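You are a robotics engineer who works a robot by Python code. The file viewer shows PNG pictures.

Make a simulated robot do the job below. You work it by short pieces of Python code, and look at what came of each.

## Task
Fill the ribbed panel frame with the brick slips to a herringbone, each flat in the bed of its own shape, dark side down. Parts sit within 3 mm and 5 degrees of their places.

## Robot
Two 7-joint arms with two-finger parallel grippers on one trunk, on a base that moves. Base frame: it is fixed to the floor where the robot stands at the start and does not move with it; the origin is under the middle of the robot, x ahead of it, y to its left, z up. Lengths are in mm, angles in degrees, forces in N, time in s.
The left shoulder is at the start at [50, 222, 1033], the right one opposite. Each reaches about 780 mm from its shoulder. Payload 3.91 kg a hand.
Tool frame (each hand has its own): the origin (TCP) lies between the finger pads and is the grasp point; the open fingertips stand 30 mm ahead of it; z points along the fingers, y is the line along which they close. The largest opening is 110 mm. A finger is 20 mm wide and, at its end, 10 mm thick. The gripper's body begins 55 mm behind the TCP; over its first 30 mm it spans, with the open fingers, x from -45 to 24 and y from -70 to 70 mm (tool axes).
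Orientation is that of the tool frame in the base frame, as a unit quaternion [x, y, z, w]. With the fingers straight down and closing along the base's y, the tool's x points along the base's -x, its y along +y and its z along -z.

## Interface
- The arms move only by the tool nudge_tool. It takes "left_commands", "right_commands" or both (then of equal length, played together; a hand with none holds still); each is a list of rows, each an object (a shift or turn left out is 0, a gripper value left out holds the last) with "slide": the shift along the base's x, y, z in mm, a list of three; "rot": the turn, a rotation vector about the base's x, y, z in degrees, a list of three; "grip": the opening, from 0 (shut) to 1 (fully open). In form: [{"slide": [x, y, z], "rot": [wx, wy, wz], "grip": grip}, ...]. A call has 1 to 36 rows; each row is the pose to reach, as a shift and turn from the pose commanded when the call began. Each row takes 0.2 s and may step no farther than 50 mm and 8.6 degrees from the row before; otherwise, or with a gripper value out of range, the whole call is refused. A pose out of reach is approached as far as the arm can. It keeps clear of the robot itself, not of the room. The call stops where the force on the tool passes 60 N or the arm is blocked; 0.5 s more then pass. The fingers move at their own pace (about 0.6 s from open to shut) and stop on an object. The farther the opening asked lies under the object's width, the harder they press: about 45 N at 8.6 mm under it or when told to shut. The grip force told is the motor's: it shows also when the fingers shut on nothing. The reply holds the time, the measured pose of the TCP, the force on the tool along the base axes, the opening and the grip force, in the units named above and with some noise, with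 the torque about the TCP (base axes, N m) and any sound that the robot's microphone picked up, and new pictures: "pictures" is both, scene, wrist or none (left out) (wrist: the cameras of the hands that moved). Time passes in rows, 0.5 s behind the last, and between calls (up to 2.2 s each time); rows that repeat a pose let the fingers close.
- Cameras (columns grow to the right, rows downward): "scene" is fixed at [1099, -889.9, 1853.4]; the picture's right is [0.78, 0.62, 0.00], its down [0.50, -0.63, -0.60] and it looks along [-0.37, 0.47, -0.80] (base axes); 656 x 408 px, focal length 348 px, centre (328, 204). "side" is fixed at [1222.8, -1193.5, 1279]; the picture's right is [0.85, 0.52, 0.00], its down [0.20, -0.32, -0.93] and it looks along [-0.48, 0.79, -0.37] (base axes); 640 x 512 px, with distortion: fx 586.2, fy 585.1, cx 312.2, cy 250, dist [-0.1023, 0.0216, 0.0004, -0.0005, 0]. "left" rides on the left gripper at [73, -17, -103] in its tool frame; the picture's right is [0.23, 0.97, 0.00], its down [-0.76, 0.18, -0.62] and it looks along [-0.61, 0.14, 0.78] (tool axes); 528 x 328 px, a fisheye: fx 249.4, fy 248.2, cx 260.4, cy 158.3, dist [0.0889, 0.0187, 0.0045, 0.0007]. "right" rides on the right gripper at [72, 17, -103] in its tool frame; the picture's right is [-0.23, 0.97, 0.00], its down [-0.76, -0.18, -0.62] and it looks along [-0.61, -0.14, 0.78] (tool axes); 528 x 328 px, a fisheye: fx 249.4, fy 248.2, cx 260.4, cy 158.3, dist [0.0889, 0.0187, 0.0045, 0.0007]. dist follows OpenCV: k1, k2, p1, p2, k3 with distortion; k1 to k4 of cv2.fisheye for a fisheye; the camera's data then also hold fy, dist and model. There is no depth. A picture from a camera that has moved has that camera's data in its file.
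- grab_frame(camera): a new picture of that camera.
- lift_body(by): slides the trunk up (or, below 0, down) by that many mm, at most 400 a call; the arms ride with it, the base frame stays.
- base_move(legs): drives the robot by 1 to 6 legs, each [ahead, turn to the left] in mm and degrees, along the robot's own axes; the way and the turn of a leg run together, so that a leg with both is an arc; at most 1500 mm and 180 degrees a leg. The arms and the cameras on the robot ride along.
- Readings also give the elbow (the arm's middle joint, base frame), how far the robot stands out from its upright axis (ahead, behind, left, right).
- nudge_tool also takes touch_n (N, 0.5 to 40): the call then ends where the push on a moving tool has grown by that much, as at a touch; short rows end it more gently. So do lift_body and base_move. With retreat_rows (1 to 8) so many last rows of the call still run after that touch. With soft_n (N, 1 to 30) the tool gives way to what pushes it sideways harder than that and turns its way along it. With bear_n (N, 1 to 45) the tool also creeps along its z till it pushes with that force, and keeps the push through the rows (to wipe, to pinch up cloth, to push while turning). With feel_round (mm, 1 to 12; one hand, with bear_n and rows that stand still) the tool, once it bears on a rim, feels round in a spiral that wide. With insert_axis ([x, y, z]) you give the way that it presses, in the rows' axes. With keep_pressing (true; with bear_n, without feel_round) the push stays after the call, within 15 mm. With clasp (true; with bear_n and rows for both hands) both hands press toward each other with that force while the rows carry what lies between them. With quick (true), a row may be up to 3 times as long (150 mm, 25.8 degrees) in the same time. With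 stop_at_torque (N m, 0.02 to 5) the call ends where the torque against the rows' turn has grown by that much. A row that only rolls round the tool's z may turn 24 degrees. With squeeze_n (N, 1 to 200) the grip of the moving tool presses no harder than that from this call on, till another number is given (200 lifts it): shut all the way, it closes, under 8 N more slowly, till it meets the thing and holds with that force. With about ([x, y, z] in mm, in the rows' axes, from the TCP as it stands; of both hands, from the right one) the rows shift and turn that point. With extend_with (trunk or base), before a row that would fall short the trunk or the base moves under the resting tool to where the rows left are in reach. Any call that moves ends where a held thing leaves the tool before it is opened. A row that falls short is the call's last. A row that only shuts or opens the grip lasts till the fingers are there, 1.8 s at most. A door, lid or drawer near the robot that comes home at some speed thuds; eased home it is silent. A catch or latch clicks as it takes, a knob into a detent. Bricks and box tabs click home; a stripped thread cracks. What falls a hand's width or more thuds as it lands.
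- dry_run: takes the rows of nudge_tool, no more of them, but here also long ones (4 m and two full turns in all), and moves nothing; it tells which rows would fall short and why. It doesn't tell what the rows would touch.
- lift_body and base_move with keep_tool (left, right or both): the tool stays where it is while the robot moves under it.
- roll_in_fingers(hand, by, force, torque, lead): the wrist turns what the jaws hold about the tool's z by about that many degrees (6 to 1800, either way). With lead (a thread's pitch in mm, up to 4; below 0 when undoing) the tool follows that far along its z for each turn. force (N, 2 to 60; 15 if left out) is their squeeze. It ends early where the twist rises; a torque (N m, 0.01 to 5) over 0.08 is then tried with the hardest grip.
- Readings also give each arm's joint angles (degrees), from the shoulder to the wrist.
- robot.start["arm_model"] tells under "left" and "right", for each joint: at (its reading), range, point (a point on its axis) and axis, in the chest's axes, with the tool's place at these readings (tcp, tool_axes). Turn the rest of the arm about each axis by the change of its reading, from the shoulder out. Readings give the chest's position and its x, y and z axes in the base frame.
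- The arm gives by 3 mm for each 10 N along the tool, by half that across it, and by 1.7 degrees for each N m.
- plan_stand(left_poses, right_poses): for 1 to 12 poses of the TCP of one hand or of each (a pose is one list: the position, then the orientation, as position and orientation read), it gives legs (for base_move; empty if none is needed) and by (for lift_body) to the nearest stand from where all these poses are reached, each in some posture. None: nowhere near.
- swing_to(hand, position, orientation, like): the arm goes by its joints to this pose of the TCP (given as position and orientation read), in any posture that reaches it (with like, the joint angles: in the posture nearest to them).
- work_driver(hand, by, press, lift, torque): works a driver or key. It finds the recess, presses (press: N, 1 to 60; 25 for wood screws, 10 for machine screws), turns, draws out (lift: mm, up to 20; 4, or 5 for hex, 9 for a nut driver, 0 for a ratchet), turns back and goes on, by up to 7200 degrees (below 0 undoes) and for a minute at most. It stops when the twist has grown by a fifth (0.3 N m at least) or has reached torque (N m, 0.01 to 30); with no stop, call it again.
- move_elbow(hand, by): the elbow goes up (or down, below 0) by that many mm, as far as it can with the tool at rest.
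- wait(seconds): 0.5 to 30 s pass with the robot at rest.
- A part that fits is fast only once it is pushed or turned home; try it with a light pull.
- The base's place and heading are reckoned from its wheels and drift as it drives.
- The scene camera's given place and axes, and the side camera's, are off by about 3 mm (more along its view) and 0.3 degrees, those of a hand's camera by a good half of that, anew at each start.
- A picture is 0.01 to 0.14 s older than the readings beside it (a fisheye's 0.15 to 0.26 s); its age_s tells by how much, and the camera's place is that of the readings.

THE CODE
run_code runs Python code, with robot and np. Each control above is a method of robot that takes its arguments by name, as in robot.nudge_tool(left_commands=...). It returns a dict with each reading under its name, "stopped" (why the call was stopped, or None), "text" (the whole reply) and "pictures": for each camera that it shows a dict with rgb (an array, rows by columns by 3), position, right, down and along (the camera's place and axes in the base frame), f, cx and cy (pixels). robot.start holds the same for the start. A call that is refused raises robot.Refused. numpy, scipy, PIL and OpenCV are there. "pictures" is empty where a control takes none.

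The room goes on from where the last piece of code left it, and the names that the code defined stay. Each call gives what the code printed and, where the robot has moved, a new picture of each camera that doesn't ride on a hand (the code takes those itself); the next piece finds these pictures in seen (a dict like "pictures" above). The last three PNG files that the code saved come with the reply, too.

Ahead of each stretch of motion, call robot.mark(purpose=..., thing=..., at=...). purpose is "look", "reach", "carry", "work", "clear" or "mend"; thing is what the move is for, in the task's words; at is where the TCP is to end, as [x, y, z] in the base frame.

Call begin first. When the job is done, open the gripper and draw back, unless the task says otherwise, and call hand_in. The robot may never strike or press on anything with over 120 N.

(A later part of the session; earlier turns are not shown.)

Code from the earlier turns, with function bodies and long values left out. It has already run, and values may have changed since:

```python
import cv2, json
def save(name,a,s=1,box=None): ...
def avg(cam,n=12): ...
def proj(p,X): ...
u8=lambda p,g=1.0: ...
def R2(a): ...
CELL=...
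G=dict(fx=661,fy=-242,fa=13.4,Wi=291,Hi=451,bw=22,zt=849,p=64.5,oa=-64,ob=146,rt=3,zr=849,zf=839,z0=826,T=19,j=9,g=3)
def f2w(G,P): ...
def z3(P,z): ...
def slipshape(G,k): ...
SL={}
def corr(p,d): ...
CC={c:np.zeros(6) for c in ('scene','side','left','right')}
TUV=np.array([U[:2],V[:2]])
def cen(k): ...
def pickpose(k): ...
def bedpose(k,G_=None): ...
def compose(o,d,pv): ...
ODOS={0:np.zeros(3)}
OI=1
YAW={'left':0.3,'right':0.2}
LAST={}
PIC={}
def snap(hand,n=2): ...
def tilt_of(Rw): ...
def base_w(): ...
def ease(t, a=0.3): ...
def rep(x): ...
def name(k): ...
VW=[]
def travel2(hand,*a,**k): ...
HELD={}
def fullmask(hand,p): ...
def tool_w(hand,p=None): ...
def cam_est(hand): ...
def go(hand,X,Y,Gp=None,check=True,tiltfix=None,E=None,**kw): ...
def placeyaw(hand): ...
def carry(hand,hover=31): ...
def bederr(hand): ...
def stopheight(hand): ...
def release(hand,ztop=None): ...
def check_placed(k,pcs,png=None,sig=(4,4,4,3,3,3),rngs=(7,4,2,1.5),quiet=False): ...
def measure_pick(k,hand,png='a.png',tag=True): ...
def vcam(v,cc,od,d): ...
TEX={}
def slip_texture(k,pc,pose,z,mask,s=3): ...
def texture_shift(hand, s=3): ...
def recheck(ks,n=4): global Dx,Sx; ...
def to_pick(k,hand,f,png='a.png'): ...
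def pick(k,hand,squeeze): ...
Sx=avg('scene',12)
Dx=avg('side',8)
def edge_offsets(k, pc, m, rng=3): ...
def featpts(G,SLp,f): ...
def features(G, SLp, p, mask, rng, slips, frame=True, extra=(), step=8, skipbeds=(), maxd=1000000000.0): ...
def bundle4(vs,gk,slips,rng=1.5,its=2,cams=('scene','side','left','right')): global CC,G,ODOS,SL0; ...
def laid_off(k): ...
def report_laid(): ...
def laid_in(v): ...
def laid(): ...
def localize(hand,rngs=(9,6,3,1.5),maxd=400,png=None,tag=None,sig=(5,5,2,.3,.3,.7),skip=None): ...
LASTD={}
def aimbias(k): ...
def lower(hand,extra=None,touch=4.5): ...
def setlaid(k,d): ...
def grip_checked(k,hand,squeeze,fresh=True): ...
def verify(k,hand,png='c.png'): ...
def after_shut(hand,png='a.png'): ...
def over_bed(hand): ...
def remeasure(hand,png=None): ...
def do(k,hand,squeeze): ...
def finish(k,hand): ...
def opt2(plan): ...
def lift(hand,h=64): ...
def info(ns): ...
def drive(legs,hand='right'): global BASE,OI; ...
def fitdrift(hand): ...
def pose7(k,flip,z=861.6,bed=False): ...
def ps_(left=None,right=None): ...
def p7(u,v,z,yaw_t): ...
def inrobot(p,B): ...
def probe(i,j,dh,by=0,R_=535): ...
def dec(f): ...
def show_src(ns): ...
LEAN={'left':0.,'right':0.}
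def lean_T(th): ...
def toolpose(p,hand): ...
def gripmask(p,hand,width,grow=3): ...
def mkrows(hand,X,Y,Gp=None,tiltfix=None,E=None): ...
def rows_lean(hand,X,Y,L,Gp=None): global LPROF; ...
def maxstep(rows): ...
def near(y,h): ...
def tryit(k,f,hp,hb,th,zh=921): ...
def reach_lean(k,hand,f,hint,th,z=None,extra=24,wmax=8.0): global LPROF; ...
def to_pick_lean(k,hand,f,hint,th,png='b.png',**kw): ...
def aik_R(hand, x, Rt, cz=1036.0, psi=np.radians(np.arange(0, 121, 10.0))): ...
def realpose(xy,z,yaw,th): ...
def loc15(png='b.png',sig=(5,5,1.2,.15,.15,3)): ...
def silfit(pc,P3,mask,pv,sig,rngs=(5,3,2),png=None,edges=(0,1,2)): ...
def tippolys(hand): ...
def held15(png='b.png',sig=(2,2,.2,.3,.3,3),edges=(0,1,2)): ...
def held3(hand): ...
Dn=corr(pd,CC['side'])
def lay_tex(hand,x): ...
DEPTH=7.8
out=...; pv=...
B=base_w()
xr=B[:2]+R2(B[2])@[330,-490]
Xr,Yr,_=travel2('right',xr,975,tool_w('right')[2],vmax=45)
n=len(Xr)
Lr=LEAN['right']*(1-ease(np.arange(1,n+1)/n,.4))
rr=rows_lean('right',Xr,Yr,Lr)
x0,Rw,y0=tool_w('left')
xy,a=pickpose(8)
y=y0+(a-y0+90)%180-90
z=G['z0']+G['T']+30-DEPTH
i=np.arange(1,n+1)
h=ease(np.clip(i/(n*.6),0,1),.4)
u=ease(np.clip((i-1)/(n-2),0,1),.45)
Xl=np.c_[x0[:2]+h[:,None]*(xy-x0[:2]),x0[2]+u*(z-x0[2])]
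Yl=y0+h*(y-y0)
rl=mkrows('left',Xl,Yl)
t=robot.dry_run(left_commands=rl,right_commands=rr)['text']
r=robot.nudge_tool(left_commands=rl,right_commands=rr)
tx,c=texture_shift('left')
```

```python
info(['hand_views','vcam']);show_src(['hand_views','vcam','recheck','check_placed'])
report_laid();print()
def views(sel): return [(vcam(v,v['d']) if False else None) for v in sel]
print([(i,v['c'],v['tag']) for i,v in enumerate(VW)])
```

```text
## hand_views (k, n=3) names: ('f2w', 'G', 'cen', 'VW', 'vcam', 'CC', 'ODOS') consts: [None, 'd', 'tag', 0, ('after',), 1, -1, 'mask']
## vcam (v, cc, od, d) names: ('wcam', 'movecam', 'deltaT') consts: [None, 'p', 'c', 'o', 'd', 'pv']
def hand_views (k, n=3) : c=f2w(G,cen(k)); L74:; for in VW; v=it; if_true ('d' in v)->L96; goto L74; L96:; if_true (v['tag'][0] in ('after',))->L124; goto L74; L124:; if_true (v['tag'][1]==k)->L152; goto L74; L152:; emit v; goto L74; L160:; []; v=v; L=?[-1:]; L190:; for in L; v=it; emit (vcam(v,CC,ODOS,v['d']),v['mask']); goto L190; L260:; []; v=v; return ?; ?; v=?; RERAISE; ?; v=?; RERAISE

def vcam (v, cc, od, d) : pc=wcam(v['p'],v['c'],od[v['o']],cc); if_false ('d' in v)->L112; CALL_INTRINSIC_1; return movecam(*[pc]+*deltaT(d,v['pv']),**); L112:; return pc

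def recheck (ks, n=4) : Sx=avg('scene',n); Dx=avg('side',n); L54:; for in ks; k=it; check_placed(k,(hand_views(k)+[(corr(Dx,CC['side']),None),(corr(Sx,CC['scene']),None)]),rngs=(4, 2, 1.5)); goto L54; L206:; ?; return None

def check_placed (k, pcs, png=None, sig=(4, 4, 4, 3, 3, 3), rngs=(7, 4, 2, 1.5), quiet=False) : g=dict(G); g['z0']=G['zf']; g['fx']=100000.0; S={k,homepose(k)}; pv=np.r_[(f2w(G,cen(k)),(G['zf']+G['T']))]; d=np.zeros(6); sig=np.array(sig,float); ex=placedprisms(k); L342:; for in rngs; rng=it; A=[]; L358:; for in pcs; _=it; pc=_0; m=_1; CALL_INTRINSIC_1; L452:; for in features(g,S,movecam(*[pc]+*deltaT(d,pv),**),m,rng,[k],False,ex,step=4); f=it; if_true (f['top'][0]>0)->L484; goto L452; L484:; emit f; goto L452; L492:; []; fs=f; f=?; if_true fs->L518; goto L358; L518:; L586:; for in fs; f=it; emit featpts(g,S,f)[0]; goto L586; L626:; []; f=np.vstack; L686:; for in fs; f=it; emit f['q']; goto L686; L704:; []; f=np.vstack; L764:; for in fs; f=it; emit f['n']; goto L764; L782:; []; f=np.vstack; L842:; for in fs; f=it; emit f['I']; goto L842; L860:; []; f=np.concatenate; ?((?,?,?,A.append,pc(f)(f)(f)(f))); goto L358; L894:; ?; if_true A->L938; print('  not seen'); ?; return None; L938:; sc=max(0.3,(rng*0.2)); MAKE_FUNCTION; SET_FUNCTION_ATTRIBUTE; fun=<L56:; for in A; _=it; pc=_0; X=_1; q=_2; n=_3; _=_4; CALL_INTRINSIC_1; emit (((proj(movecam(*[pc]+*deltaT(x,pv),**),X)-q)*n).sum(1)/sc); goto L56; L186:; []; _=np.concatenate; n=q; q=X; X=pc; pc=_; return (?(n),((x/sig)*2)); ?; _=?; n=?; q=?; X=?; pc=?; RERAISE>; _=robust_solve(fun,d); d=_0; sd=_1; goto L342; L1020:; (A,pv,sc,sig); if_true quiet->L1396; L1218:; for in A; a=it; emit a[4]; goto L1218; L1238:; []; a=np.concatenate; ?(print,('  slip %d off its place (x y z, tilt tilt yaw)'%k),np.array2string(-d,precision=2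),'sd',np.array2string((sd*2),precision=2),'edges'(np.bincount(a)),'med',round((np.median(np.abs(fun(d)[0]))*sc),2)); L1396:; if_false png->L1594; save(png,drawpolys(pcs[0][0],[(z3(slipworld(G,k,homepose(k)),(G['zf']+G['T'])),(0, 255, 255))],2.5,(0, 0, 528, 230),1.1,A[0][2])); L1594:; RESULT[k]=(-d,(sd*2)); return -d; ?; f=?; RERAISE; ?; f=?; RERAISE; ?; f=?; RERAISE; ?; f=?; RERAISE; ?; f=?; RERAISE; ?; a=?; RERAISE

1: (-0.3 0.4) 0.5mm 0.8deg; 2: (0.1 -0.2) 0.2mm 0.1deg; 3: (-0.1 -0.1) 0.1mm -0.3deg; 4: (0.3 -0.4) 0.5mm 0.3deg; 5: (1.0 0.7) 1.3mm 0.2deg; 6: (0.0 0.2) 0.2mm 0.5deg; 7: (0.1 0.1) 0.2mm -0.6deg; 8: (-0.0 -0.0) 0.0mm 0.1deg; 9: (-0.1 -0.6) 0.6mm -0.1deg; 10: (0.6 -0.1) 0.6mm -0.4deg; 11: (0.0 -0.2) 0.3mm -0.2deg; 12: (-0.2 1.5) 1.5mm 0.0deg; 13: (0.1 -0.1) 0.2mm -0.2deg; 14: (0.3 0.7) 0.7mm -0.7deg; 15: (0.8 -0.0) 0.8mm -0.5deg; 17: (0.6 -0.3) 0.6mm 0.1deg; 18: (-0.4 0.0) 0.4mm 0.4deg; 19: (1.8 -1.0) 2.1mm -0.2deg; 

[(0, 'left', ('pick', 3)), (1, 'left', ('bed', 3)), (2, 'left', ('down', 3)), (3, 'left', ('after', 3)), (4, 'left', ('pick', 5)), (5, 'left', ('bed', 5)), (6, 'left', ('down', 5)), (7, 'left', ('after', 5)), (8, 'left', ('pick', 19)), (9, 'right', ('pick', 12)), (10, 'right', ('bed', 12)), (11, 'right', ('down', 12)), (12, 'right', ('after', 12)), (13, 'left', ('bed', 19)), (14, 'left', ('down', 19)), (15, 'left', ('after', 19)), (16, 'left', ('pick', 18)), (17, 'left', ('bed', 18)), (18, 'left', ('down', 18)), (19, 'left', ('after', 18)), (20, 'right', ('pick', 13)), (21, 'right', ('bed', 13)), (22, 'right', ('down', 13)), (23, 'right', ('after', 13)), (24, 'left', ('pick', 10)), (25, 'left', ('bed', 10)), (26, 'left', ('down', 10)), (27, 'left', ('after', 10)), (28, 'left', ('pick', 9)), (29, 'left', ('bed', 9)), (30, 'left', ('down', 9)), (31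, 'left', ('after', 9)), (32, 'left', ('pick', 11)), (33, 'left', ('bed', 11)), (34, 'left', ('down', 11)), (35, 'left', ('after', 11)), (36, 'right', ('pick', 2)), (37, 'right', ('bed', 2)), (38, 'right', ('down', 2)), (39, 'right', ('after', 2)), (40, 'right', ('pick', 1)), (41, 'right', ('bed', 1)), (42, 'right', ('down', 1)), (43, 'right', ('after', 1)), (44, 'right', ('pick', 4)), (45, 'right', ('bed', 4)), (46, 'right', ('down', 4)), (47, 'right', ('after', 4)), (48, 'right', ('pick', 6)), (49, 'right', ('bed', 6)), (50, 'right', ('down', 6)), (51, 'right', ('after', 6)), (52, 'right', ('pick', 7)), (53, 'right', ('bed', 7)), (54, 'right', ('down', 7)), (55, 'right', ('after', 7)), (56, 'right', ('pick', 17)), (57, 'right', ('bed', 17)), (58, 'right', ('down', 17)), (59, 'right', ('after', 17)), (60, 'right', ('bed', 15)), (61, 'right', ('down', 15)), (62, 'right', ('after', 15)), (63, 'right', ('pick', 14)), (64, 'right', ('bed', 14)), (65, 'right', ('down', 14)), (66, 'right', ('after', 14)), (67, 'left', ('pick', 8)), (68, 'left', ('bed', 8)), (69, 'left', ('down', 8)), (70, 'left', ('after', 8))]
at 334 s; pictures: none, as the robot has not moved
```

```python
for i in (12,15,19,23,27,29,31,35,37,55,59,66,68,69,70):
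    v=VW[i];print(i,v['c'],v['tag'],end='');check_placed(12,[(vcam(v,CC,ODOS,v['d']),v['mask'])],None,sig=(3,3,.01,.01,.01,3),rngs=(6,4,2,1.5))
```

```text
12 right ('after', 12)  slip 12 off its place (x y z, tilt tilt yaw) [-0.11  2.21 -0.    0.   -0.   -0.02] sd [0.3  0.48 0.01 0.01 0.01 0.06] edges [ 0 63  0 64  5] med 0.2
15 left ('after', 19)  slip 12 off its place (x y z, tilt tilt yaw) [-0.57  1.41 -0.   -0.   -0.    0.1 ] sd [0.11 0.15 0.01 0.01 0.01 0.09] edges [ 9 61  0  6  3] med 0.07
19 left ('after', 18)  slip 12 off its place (x y z, tilt tilt yaw) [-0.7   1.11 -0.   -0.    0.    0.23] sd [0.12 0.15 0.01 0.01 0.01 0.08] edges [11 55  9] med 0.09
23 right ('after', 13)  slip 12 off its place (x y z, tilt tilt yaw) [-0.89  1.28 -0.   -0.   -0.   -0.13] sd [0.1  0.1  0.01 0.01 0.01 0.1 ] edges [ 0 52 20 22] med 0.1
27 left ('after', 10)  slip 12 off its place (x y z, tilt tilt yaw) [-0.58  1.01  0.   -0.   -0.    0.18] sd [0.21 0.15 0.01 0.01 0.01 0.21] edges [ 0  1 22 28] med 0.07
29 left ('bed', 9)  slip 12 off its place (x y z, tilt tilt yaw) [-0.52  1.29 -0.   -0.   -0.    0.02] sd [0.23 0.27 0.01 0.01 0.01 0.22] edges [ 3  0  0 22  5] med 0.04
31 left ('after', 9)  slip 12 off its place (x y z, tilt tilt yaw) [-0.48  1.09 -0.   -0.   -0.    0.03] sd [0.2  0.28 0.01 0.01 0.01 0.15] edges [ 3  0  0 32  5] med 0.03
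35 left ('after', 11)  slip 12 off its place (x y z, tilt tilt yaw) [ 0.83  0.96 -0.    0.    0.   -0.03] sd [0.18 0.3  0.01 0.01 0.01 0.07] edges [ 2 47  0 60  5] med 0.07
37 right ('bed', 2)  slip 12 off its place (x y z, tilt tilt yaw) [ 0.53  0.66 -0.   -0.    0.   -0.26] sd [1.36 0.79 0.01 0.01 0.01 1.  ] edges [0 0 5 6] med 0.03
55 right ('after', 7)  slip 12 off its place (x y z, tilt tilt yaw) [ 0.53  0.59  0.    0.   -0.   -0.01] sd [0.1  0.14 0.01 0.01 0.01 0.08] edges [ 0 50 11 55] med 0.15
59 right ('after', 17)  not seen
66 right ('after', 14)  slip 12 off its place (x y z, tilt tilt yaw) [ 0.42  0.59 -0.   -0.   -0.   -0.27] sd [0.48 0.33 0.01 0.01 0.01 0.39] edges [ 0  8 21  3] med 0.08
68 left ('bed', 8)  slip 12 off its place (x y z, tilt tilt yaw) [ 1.59  1.05 -0.    0.   -0.    0.08] sd [0.36 0.59 0.01 0.01 0.01 0.07] edges [ 0 31  0 70  5] med 0.25
69 left ('down', 8)  slip 12 off its place (x y z, tilt tilt yaw) [ 0.71 -0.65 -0.   -0.    0.    0.16] sd [1.58 2.55 0.01 0.01 0.01 0.06] edges [ 0 25  0 73] med 0.23
70 left ('after', 8)  slip 12 off its place (x y z, tilt tilt yaw) [ 1.13  0.35 -0.    0.   -0.    0.01] sd [0.08 0.1  0.01 0.01 0.01 0.06] edges [ 4 40 12 74  5] med 0.23
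at 334 s; pictures: none, as the robot has not moved
```

```python
d=check_placed(12,[(vcam(VW[i],CC,ODOS,VW[i]['d']),VW[i]['mask']) for i in (35,55,66,70)],None,sig=(3,3,.01,.01,.01,3),rngs=(4,2,1.5));setlaid(12,d)
xy,a=pickpose(16);xb,b=bedpose(16);ya=near(a,133);yb=near(b,-32);print(ya,yb)
X=[np.r_[xy,915],np.r_[xy,861],np.r_[xy,921],np.r_[(xy+xb)/2,921],np.r_[xb,921],np.r_[xb,884]];Y=[ya,ya,ya,(ya+yb)/2,yb,yb]
t=robot.dry_run(left_commands=rows_lean('left',X,Y,[0]*6))['text'];print(t)
d_,q=aik_R('left',*realpose(xb,900,yb,0));print(q.round().astype(int))
```

```text
slip 12 off its place (x y z, tilt tilt yaw) [ 0.61  0.59 -0.    0.   -0.   -0.04] sd [0.05 0.06 0.01 0.01 0.01 0.04] edges [  6 145  45 193  10] med 0.17
132.9858575738574 -31.79043275358606
every row is in reach
[[   0  125  -27 -162   51    0   70  177 1172]
 [  10  124  -23 -154   51  -11   70 -179 1170]
 [  20  121  -20 -145   51  -21   71 -174 1165]
 [  30  118  -16 -137   51  -31   73 -170 1157]
 [  40  115  -14 -129   51  -41   76 -166 1146]
 [  50  112  -11 -121   51  -51   79 -163 1133]
 [  60  108   -9 -112   51  -60   83 -161 1118]
 [  70  104   -8 -104   51  -70   87 -159 1100]
 [  80   99   -7  -95   51  -79   91 -158 1082]
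 [  90   95   -7  -87   51  -87   95 -157 1064]
 [ 100   91   -8  -78   51  -97   99 -157 1045]
 [ 110   87   -9  -70   51 -106  104 -158 1027]
 [ 120   83  -11  -62   51 -115  108 -160 1009]]
at 334 s; pictures: scene, side
```

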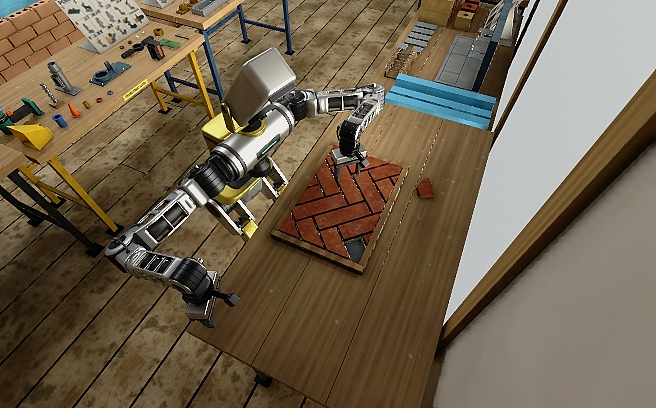

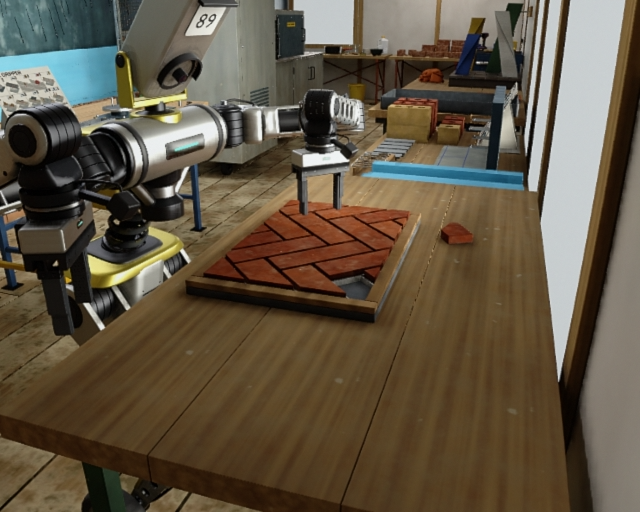

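```python
DEPTH=7.3;to_pick(16,'left',0,'b.png');recheck([8,14,15,17])
```

```text
left 13 rows t=336.3 aim [869.3 -13.  921.  133. ] reported [870.4 -11.8 921.8] 133.4 [-0.24 -0.02] F [-0.4, 0.1, 0.4] w 80.8 0.1 q [ 93  31 -78  47 -97 102 -35] elb z 1054.5  stops so far: 1
  seen at [871.2 -14.7 922. ] 133.12 tilt [-0.09  0.19] | vs reported [ 2.54 -0.99 -0.56  0.18  0.02 -0.27] sd [0.2  0.22 0.29 0.08] n 192 med 0.19
  slip 16 vs model [0.01 0.39 0.44] sd [0.15 0.19 0.24] edges [28  5 24 15] med 0.47 | in hand frame [ 2.88 -0.07  0.3 ] depth -52.61
  slip 8 off its place (x y z, tilt tilt yaw) [ 0.18 -0.27  0.03  0.89 -0.55  0.11] sd [0.84 0.54 0.45 0.85 0.51 0.06] edges [136  18  86   6] med 0.16
  slip 14 off its place (x y z, tilt tilt yaw) [-0.06  0.59 -0.57 -0.22 -0.23 -0.69] sd [0.09 0.13 0.22 0.3  0.32 0.1 ] edges [41 83 34 80] med 0.19
  slip 15 off its place (x y z, tilt tilt yaw) [ 0.94 -0.1  -0.71 -0.13  0.69 -0.52] sd [0.15 0.21 0.55 2.   2.33 0.47] edges [23 26  7] med 0.15
  slip 17 off its place (x y z, tilt tilt yaw) [ 0.58 -0.17 -0.15  1.33  0.08  0.21] sd [0.13 0.08 0.16 0.37 0.28 0.12] edges [53 56 88 29] med 0.21
at 337 s; pictures: scene, side, b.png
```

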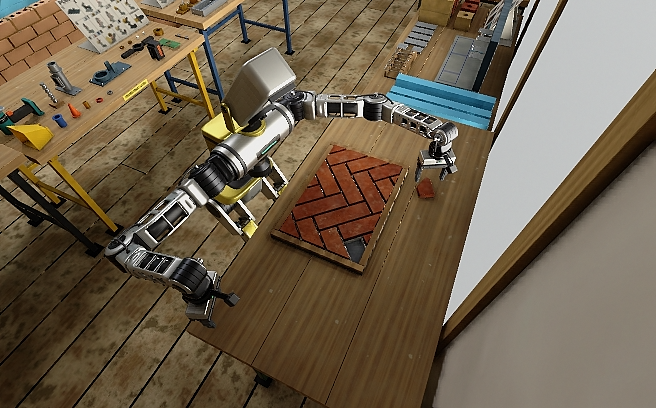

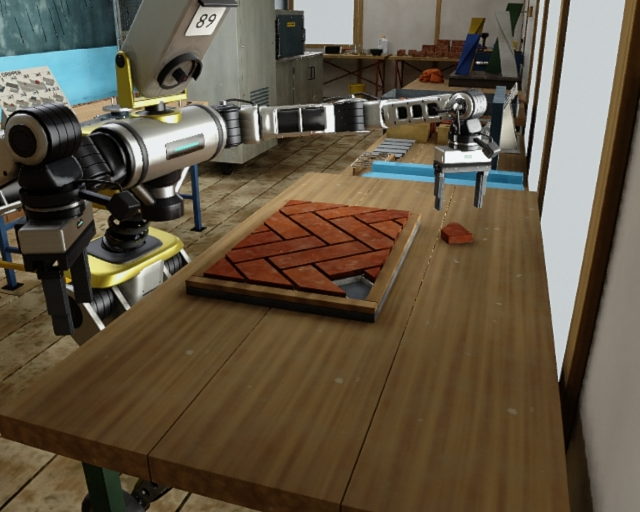

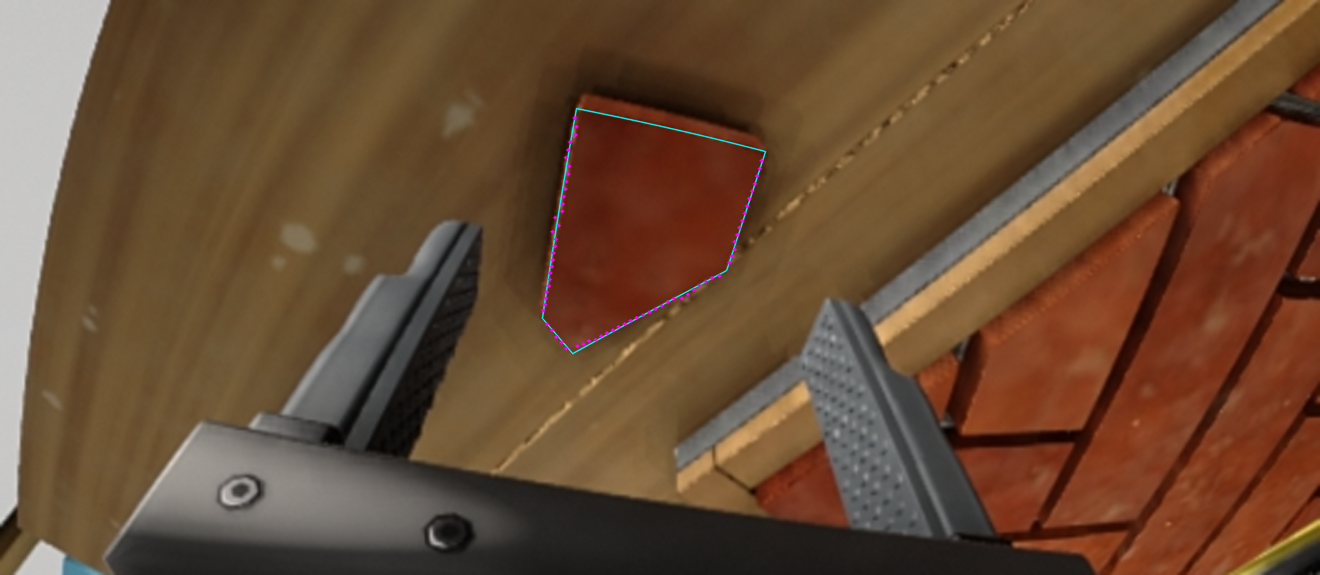

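```python
pick(16,'left',13);print(placeyaw('left'));assert abs(placeyaw('left')+32)<3
carry('left');over_bed('left')
```

```text
left 6 rows t=338.2 aim [869.3 -12.6 862.1 133.4] reported [868.9  -9.3 862.4] 134.0 [-0.12  0.02] F [-0.7, -0.6, 0.0] w 80.8 0.0 q [ 87  33 -79  50 -98  96 -34] elb z 1025.3  stops so far: 1
  seen at [869.4 -11.4 863.2] 133.7 tilt [-0.22  0.05] | vs reported [ 0.49 -2.06  0.73  0.04  0.09 -0.26] sd [0.21 0.22 0.23 0.11] n 127 med 0.15
  slip 16 vs model [-0.02  0.04 -0.06] sd [0.12 0.15 0.19] edges [28  5 24 15] med 0.4 | in hand frame [-0.76  0.87 -0.34] depth 6.24
  shut t=340.2 w 56.8 of 56.8 12.6 F [-0.3, -0.9, -0.3] [-0.01, 0.03, -0.01] predicted in hand [ -0.84   0.   -23.76   0.     0.19   0.  ] 
  seen at [869.1 -11.3 861.7] 133.99 tilt [-0.17  0.08] | vs reported [-0.09 -1.48 -0.8   0.07  0.06  0.03] sd [1.29 0.79 0.73 0.28] n 75 med 0.09
  seen at [865.7  -8.8 862. ] 134.36 tilt [-0.04  0.06] | vs reported [-3.43  1.02 -0.5   0.06 -0.08  0.4 ] sd [0.15 0.12 0.31 0.13] n 95 med 0.1
  predicted [ -0.84  -0.3  -22.46   0.     0.19   0.  ] depth 7.5
  in hand [ -0.    -0.22 -22.44   0.01  -0.    -0.01] sd [0.23 0.15 0.15 0.1  0.1  0.08] edges [ 4  4 23  5] med 0.24
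  texture: in-hand x 0.17 y -0.22 corr 0.88
-31.779693556013996
  left 30 rows t=346.3 aim [ 816.7 -389.1  909.3  -31.8] reported [ 821.4 -390.   910.6] -32.5 [0.03 0.05] F [0.1, -0.4, -1.2] w 56.7 12.4 q [  94   -9  -81   48  -93   98 -160] elb z 1058.5  stops so far: 1
  in hand [ -0.35   0.04 -22.47   0.     0.06  -0.04] sd [0.28 0.15 0.15 0.12 0.27 0.08] edges [ 5  4 23  1] med 0.26
  texture: in-hand x 0.22 y 0.04 corr 0.83
  seen at [ 820.9 -393.1  910.1] -32.52 tilt [-0.08 -0.18] | vs reported [-0.69 -3.45 -0.69 -0.2   0.12 -0.13] sd [0.12 0.1  0.19 0.07] n 179 med 0.31
  F [0.4, 0.2, -1.1] w 56.7 off bed [ 4.23 -3.89 31.68] -0.77 slip tilt [0.13 0.14]
at 347 s; pictures: scene, side, b.png, a.png
```

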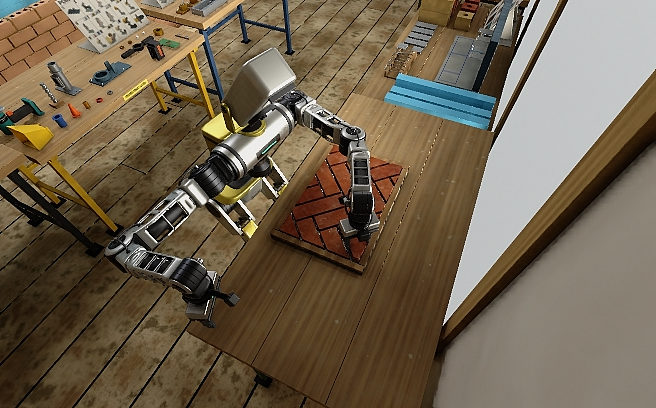

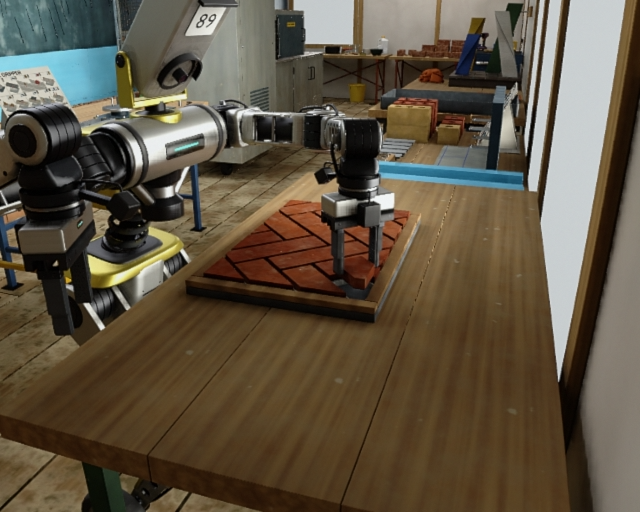

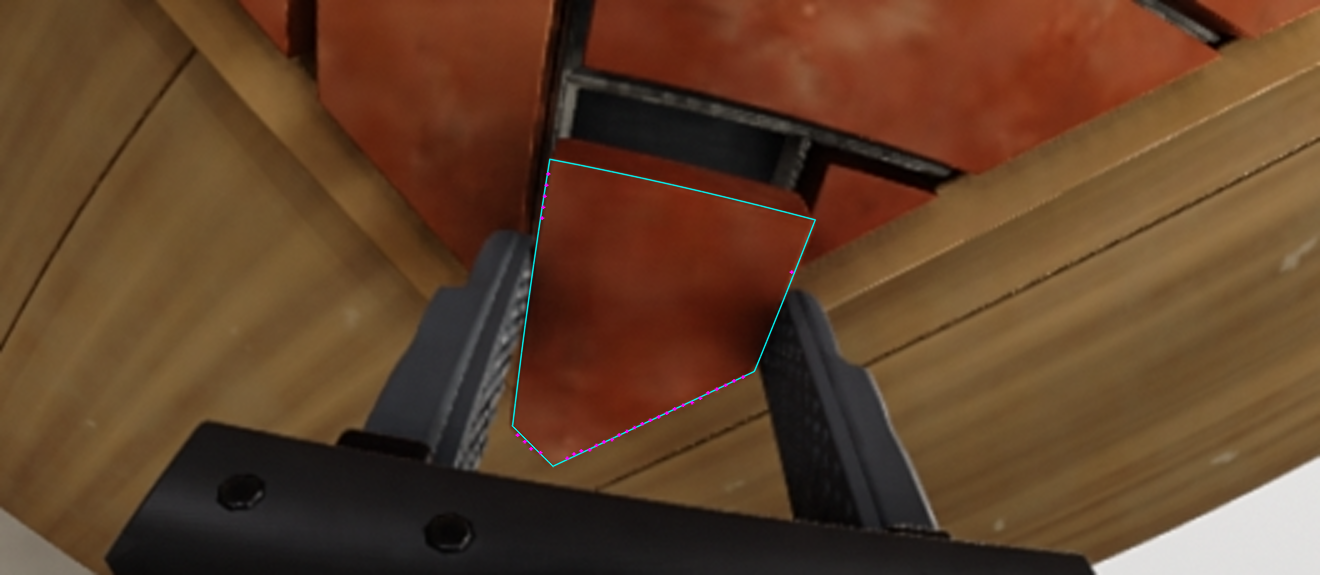

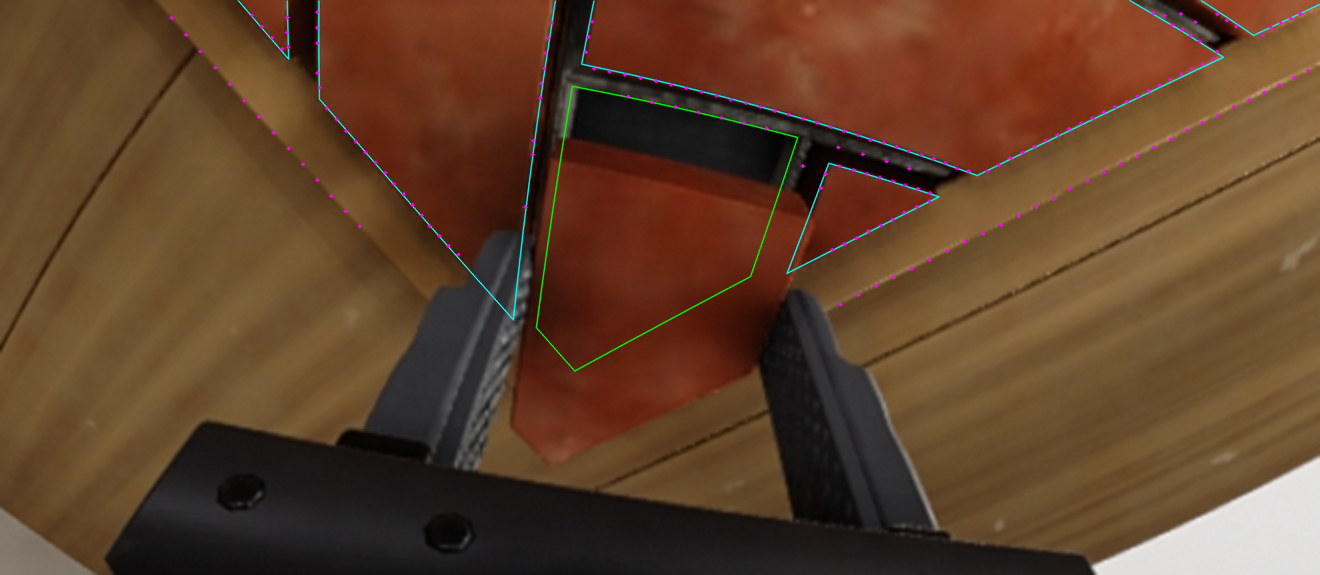

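```python
H=HELD['left'];H['d'][0]=H['d0'][0]=0.05
lower('left',extra=0.8);snap('left',4);remeasure('left','b.png');tx,c=texture_shift('left');H['d'][0]=(tx+H['d'][0])/2
localize('left',png='a.png',tag=('down',16));e,ey,tl=bederr('left');print(e.round(2).tolist(),ey,tl,stopheight('left'))
```

```text
stop height 7.5 neighbours [15, 17]
  left 7 rows t=348.4 aim [ 816.  -388.8  886.7  -31.8] reported [ 816. -384.  887.] -31.9 [0.07 0.09] F [-0.2, -0.5, -1.6] w 56.7 12.5 q [  91   -6  -82   53  -94   96 -157] elb z 1045.5  stops so far: 1
  in hand [ -0.21   0.13 -22.43   0.    -0.02  -0.05] sd [0.11 0.1  0.14 0.12 0.21 0.08] edges [ 6  4 23  5 13] med 0.23
  texture: in-hand x 0.22 y -0.2 corr 0.82
  seen at [ 815.7 -390.1  887.2] -32.02 tilt [-0.17  0.07] | vs reported [-0.48 -6.13  0.22 -0.03  0.24 -0.13] sd [0.11 0.1  0.15 0.06] n 183 med 0.33
[-0.9, -0.63, 8.84] -0.27782800754673076 [ 0.2 -0.1] 7.566448853880974
at 348 s; pictures: scene, side, b.png, a.png
```

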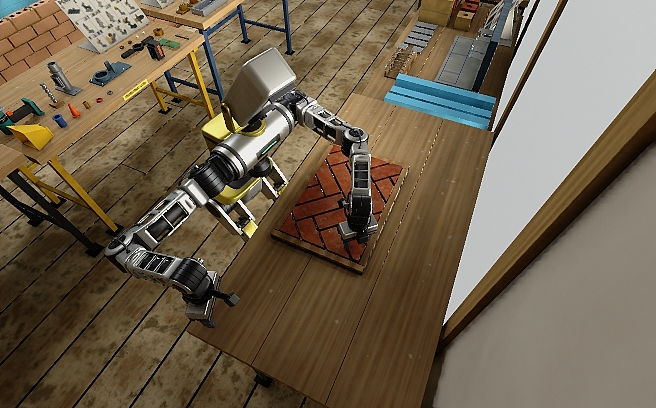

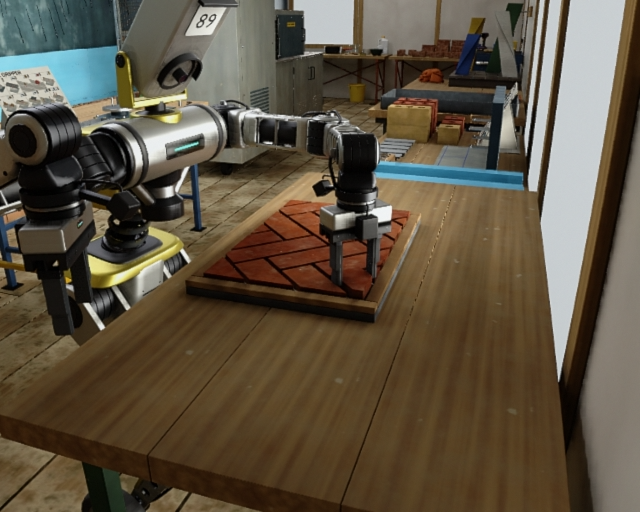

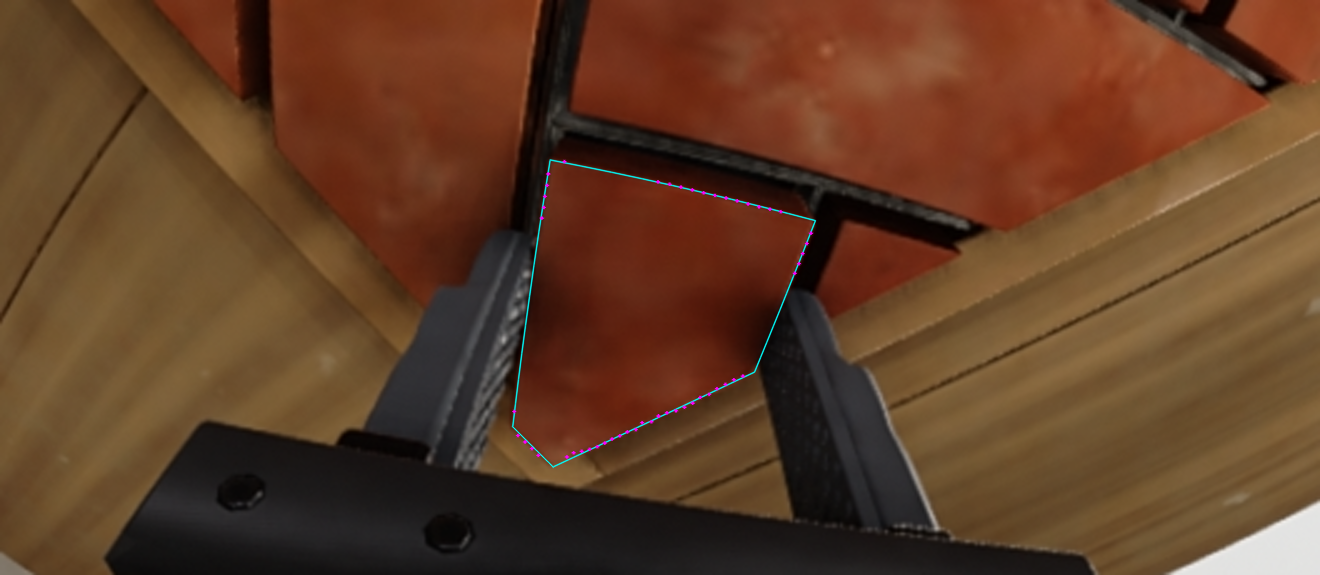

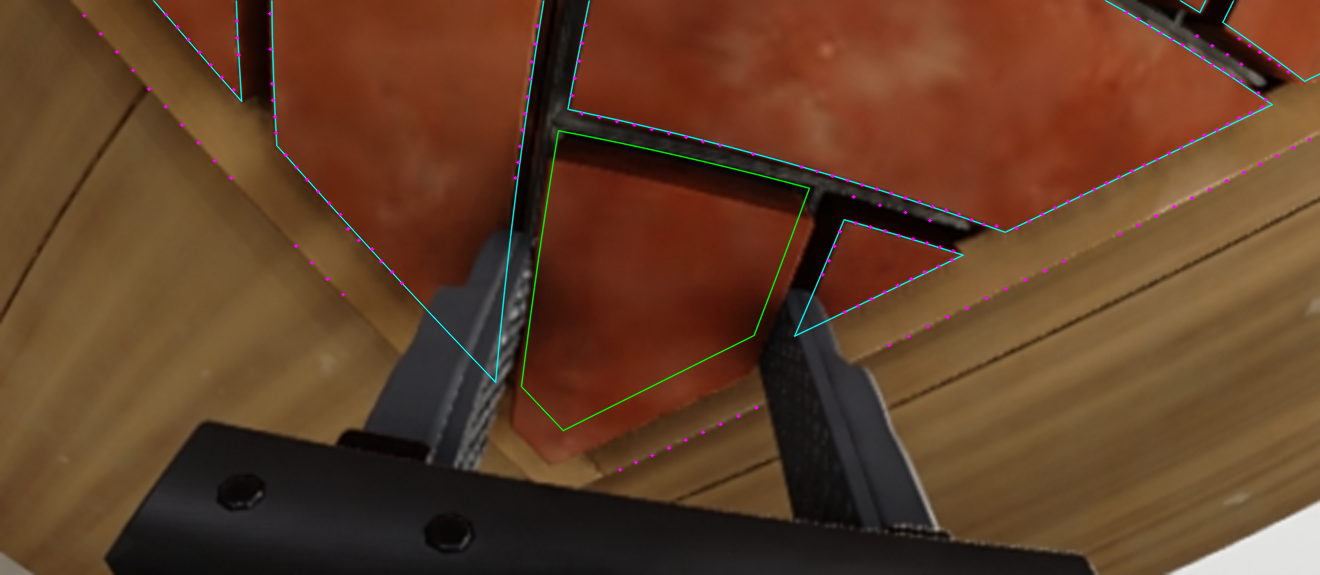

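```python
release('left');snap('left',4)
try: verify(16,'left','c.png')
except RuntimeError as e: print(e);save('c.png',u8(PIC['left'],1.3),2)
recheck([16,15,17,14])
```

```text
left 6 rows t=350.1 aim [ 815.7 -390.1  921.   -32. ] reported [ 815.8 -386.6  920.8] -31.5 [-0.05  0.08] F [-0.1, 0.3, -0.4] w 68.8 0.0 q [  94   -7  -81   51  -92  100 -157] elb z 1064.7  stops so far: 1
  seen at [ 816.3 -388.8  918.2] -31.47 tilt [-0.17 -0.1 ] | vs reported [ 0.37 -2.45 -2.64 -0.18  0.12  0.01] sd [0.11 0.08 0.17 0.06] n 230 med 0.28
  slip 16 off its place (x y z, tilt tilt yaw) [ 0.92  0.32 -0.    0.    0.    0.74] sd [0.07 0.08 0.01 0.01 0.01 0.16] edges [28  5 24 15 22] med 0.12
  slip 16 off its place (x y z, tilt tilt yaw) [ 1.13  0.17 -0.75  0.34 -0.62  0.75] sd [0.12 0.08 0.25 0.49 0.39 0.18] edges [56  9 36 20 29] med 0.14
  slip 15 off its place (x y z, tilt tilt yaw) [ 0.98 -0.13 -0.77 -1.02  0.42 -0.61] sd [0.15 0.2  0.54 1.97 2.33 0.47] edges [23 23  5] med 0.1
  slip 17 off its place (x y z, tilt tilt yaw) [ 0.53 -0.2   0.05  1.66 -0.4   0.15] sd [0.13 0.08 0.17 0.38 0.31 0.12] edges [53 55 82 29] med 0.22
  slip 14 off its place (x y z, tilt tilt yaw) [-0.05  0.63 -0.57 -0.28 -0.27 -0.67] sd [0.09 0.14 0.22 0.31 0.32 0.1 ] edges [41 77 27 67] med 0.19
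at 350 s; pictures: scene, side, c.png
```

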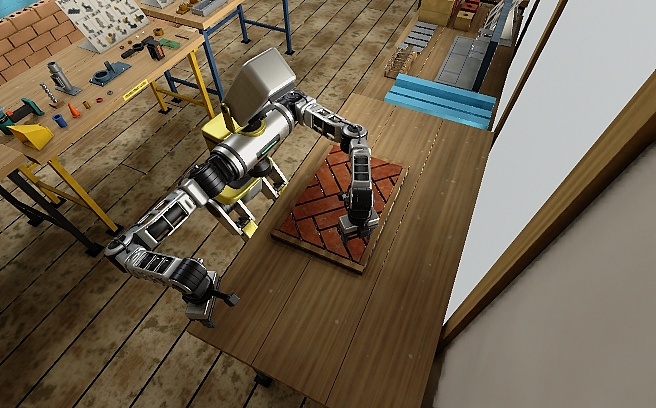

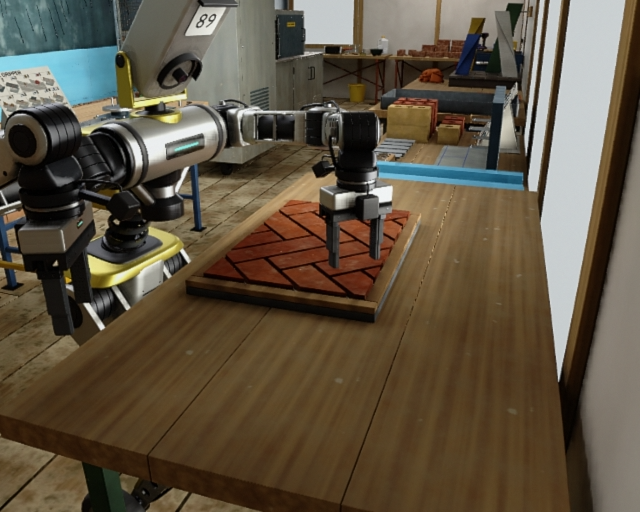

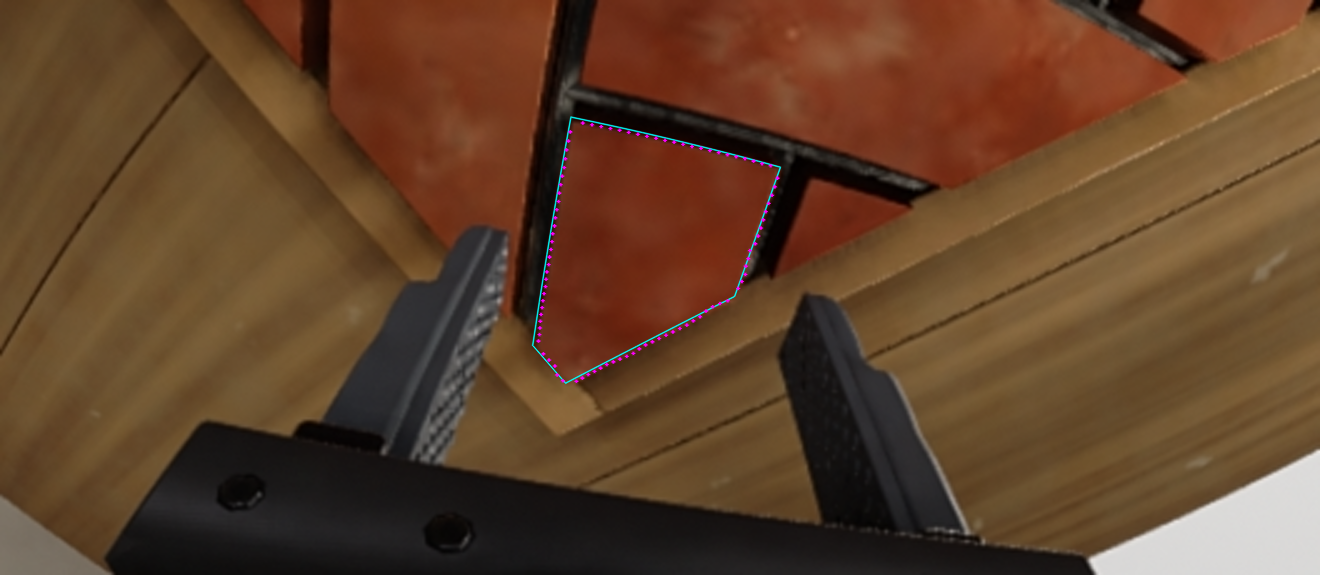

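```python
from scipy.spatial import cKDTree
def dense(P): return np.concatenate([np.linspace(P[i],P[(i+1)%len(P)],80) for i in range(len(P))])
DP={k:dense(slipshape(G,k)) for k in CELL}
ADJ={k:[j for j in CELL if j!=k and cKDTree(DP[k]).query(DP[j])[0].min()<14] for k in CELL}
AFT={v['tag'][1]:i for i,v in enumerate(VW) if v['tag'][0]=='after'}
def since(k): return max(AFT[j] for j in ADJ[k]+[k])
def pcsof(ix): return [(vcam(VW[i],CC,ODOS,VW[i]['d']),VW[i]['mask']) for i in ix]
for k in CELL:
    ix=[i for i in range(since(k),len(VW)) if np.linalg.norm(vcam(VW[i],CC,ODOS,VW[i]['d'])['position'][:2]-f2w(G,cen(k)))<260]
    print(ADJ[k],ix,end='');check_placed(k,pcsof(ix),None,sig=(3,3,.01,.01,.01,3),rngs=(5,3,1.5))
```

```text
[2] [43, 68, 69, 70]  slip 1 off its place (x y z, tilt tilt yaw) [-0.34  0.31 -0.    0.   -0.    0.83] sd [0.1  0.1  0.01 0.01 0.01 0.24] edges [22 20 20] med 0.11
[1, 3, 8, 9] [70]  not seen
[2, 4, 7, 8] [70]  slip 3 off its place (x y z, tilt tilt yaw) [ 0.36  0.15  0.    0.   -0.   -0.44] sd [0.12 0.12 0.01 0.01 0.01 0.14] edges [22 45 24] med 0.06
[3, 5, 6, 7] [55, 64, 68, 69, 70, 71]  slip 4 off its place (x y z, tilt tilt yaw) [ 0.44 -0.08 -0.   -0.   -0.    0.33] sd [0.04 0.05 0.01 0.01 0.01 0.06] edges [ 88 129  14  14  98] med 0.1
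[4, 6] [51, 53, 54, 55, 64, 65, 66, 68, 69, 70, 71]  slip 5 off its place (x y z, tilt tilt yaw) [ 0.73  0.94 -0.   -0.    0.    0.41] sd [0.07 0.09 0.01 0.01 0.01 0.29] edges [57 57 54] med 0.32
[4, 5, 7] [55, 60, 61, 62, 64, 65, 66, 68, 69, 70, 71, 72, 73, 74]  slip 6 off its place (x y z, tilt tilt yaw) [-0.01  0.22  0.   -0.   -0.    0.25] sd [0.04 0.05 0.01 0.01 0.01 0.06] edges [125  60  28  68] med 0.13
[3, 4, 6, 8, 13, 14] [70, 71, 72, 73, 74]  slip 7 off its place (x y z, tilt tilt yaw) [ 0.7  -0.42 -0.   -0.   -0.   -0.71] sd [0.07 0.08 0.01 0.01 0.01 0.08] edges [28 29 19 94  1] med 0.12
[2, 3, 7, 9, 12, 13] [70, 72, 73, 74]  slip 8 off its place (x y z, tilt tilt yaw) [-0.02 -0.02  0.    0.    0.    0.11] sd [2.55 1.58 0.01 0.01 0.01 0.05] edges [69  0 63] med 0.1
[2, 8, 10, 11, 12] [70, 72, 73, 74]  slip 9 off its place (x y z, tilt tilt yaw) [-0.29 -0.5  -0.    0.   -0.   -0.3 ] sd [0.09 0.08 0.01 0.01 0.01 0.1 ] edges [21 22 52] med 0.06
[9, 11] [35, 37, 38, 39, 41, 42, 43, 53, 54, 55, 68, 69, 70, 72, 73, 74]  slip 10 off its place (x y z, tilt tilt yaw) [ 0.54  0.   -0.    0.   -0.   -0.47] sd [0.05 0.08 0.01 0.01 0.01 0.19] edges [105  19  91] med 0.12
[9, 10, 12] [35, 53, 54, 55, 60, 68, 69, 70, 72, 73, 74]  slip 11 off its place (x y z, tilt tilt yaw) [ 0.12 -0.04 -0.   -0.    0.   -0.29] sd [0.03 0.04 0.01 0.01 0.01 0.06] edges [236 150 114 150] med 0.17
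[8, 9, 11, 13, 18, 19] [70, 72, 73, 74]  slip 12 off its place (x y z, tilt tilt yaw) [ 1.13  0.35 -0.    0.   -0.    0.01] sd [0.08 0.1  0.01 0.01 0.01 0.06] edges [ 4 40 12 74  5] med 0.24
[7, 8, 12, 14, 17, 18] [70, 72, 73, 74]  slip 13 off its place (x y z, tilt tilt yaw) [ 0.03 -0.02  0.    0.   -0.   -0.06] sd [1.64 2.56 0.01 0.01 0.01 0.41] edges [ 0  0  0 19] med 0.04
[7, 13, 15, 16, 17] [74]  slip 14 off its place (x y z, tilt tilt yaw) [ 0.01  0.45 -0.   -0.    0.   -0.38] sd [0.08 0.14 0.01 0.01 0.01 0.07] edges [ 7 41 31 18] med 0.17
[14, 16] [74]  slip 15 off its place (x y z, tilt tilt yaw) [ 0.62  0.29 -0.   -0.    0.    0.2 ] sd [0.1  0.15 0.01 0.01 0.01 0.44] edges [12 18 12] med 0.19
[14, 15, 17] [74]  slip 16 off its place (x y z, tilt tilt yaw) [ 0.92  0.32 -0.    0.    0.    0.74] sd [0.07 0.08 0.01 0.01 0.01 0.16] edges [28  5 24 15 22] med 0.12
[13, 14, 16, 18] [74]  slip 17 off its place (x y z, tilt tilt yaw) [ 0.21 -0.3   0.   -0.    0.    0.27] sd [0.17 0.12 0.01 0.01 0.01 0.25] edges [10 19 23] med 0.12
[12, 13, 17, 19] [59, 60, 61, 62, 64, 65, 66, 68, 69, 70, 72, 73, 74]  slip 18 off its place (x y z, tilt tilt yaw) [-0.83  0.13 -0.   -0.    0.    0.31] sd [0.11 0.11 0.01 0.01 0.01 0.1 ] edges [ 0 34 64  5] med 0.15
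[12, 18] [19, 25, 26, 27, 29, 30, 31, 33, 34, 35, 36, 57, 58, 59, 72, 73, 74]  slip 19 off its place (x y z, tilt tilt yaw) [ 1.83 -0.57 -0.    0.    0.   -0.2 ] sd [0.12 0.08 0.01 0.01 0.01 0.11] edges [60 22 56] med 0.12
at 350 s; pictures: none, as the robot has not moved
```

```python
xy=TUV.T@np.array([600,20.])
robot.mark(purpose='clear',thing='the ribbed panel frame',at=rep(np.r_[xy,985]))
go('left',*travel2('left',xy,985,70))
Sx=avg('scene',16);Dx=avg('side',16);Sn=corr(Sx,CC['scene']);Dn=corr(Dx,CC['side'])
for k in CELL:
    ix=[i for i in range(since(k),len(VW)) if np.linalg.norm(vcam(VW[i],CC,ODOS,VW[i]['d'])['position'][:2]-f2w(G,cen(k)))<260]
    check_placed(k,pcsof(ix)+[(Sn,None),(Dn,None)],None,rngs=(4,2,1.5))
def top(pc,s=2):
    A,B=np.meshgrid(np.arange(-180,180,1/s),np.arange(270,-270,-1/s));uv=proj(pc,z3(f2w(G,np.stack([A,B],-1)),G['zf']+G['T'])).astype(np.float32)
    im=np.clip(cv2.remap(np.float32(pc['rgb']),uv[...,0],uv[...,1],cv2.INTER_CUBIC)*1.5,0,255).astype(np.uint8)
    for k in CELL: cv2.polylines(im,[np.round((slipshape(G,k)-[-180,270])*[s,-s]*16).astype(np.int32)],True,(0,255,255),1,cv2.LINE_AA,4)
    return im
save('a.png',np.hstack([top(Sn),top(Dn)]));save('b.png',u8(Dx,1.5),5,box=(175,185,435,330))
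```

```text
Traceback (most recent call last):
  File "code130", line 4, in <module>
    go('left',*travel2('left',xy,985,70))
    ~~^^^^^^^^^^^^^^^^^^^^^^^^^^^^^^^^^^^
RuntimeError: dry run: left hand would fall short: row 16, 17, 18, 19, 20 (row 16: joint 6 at its end (1 is at the shoulder); short by 7.0 mm and 1.0 degrees; another posture of the arm reaches the last pose; with extend_with the robot looks for a place from which the rows are in reach)
at 350 s; pictures: scene, side
```

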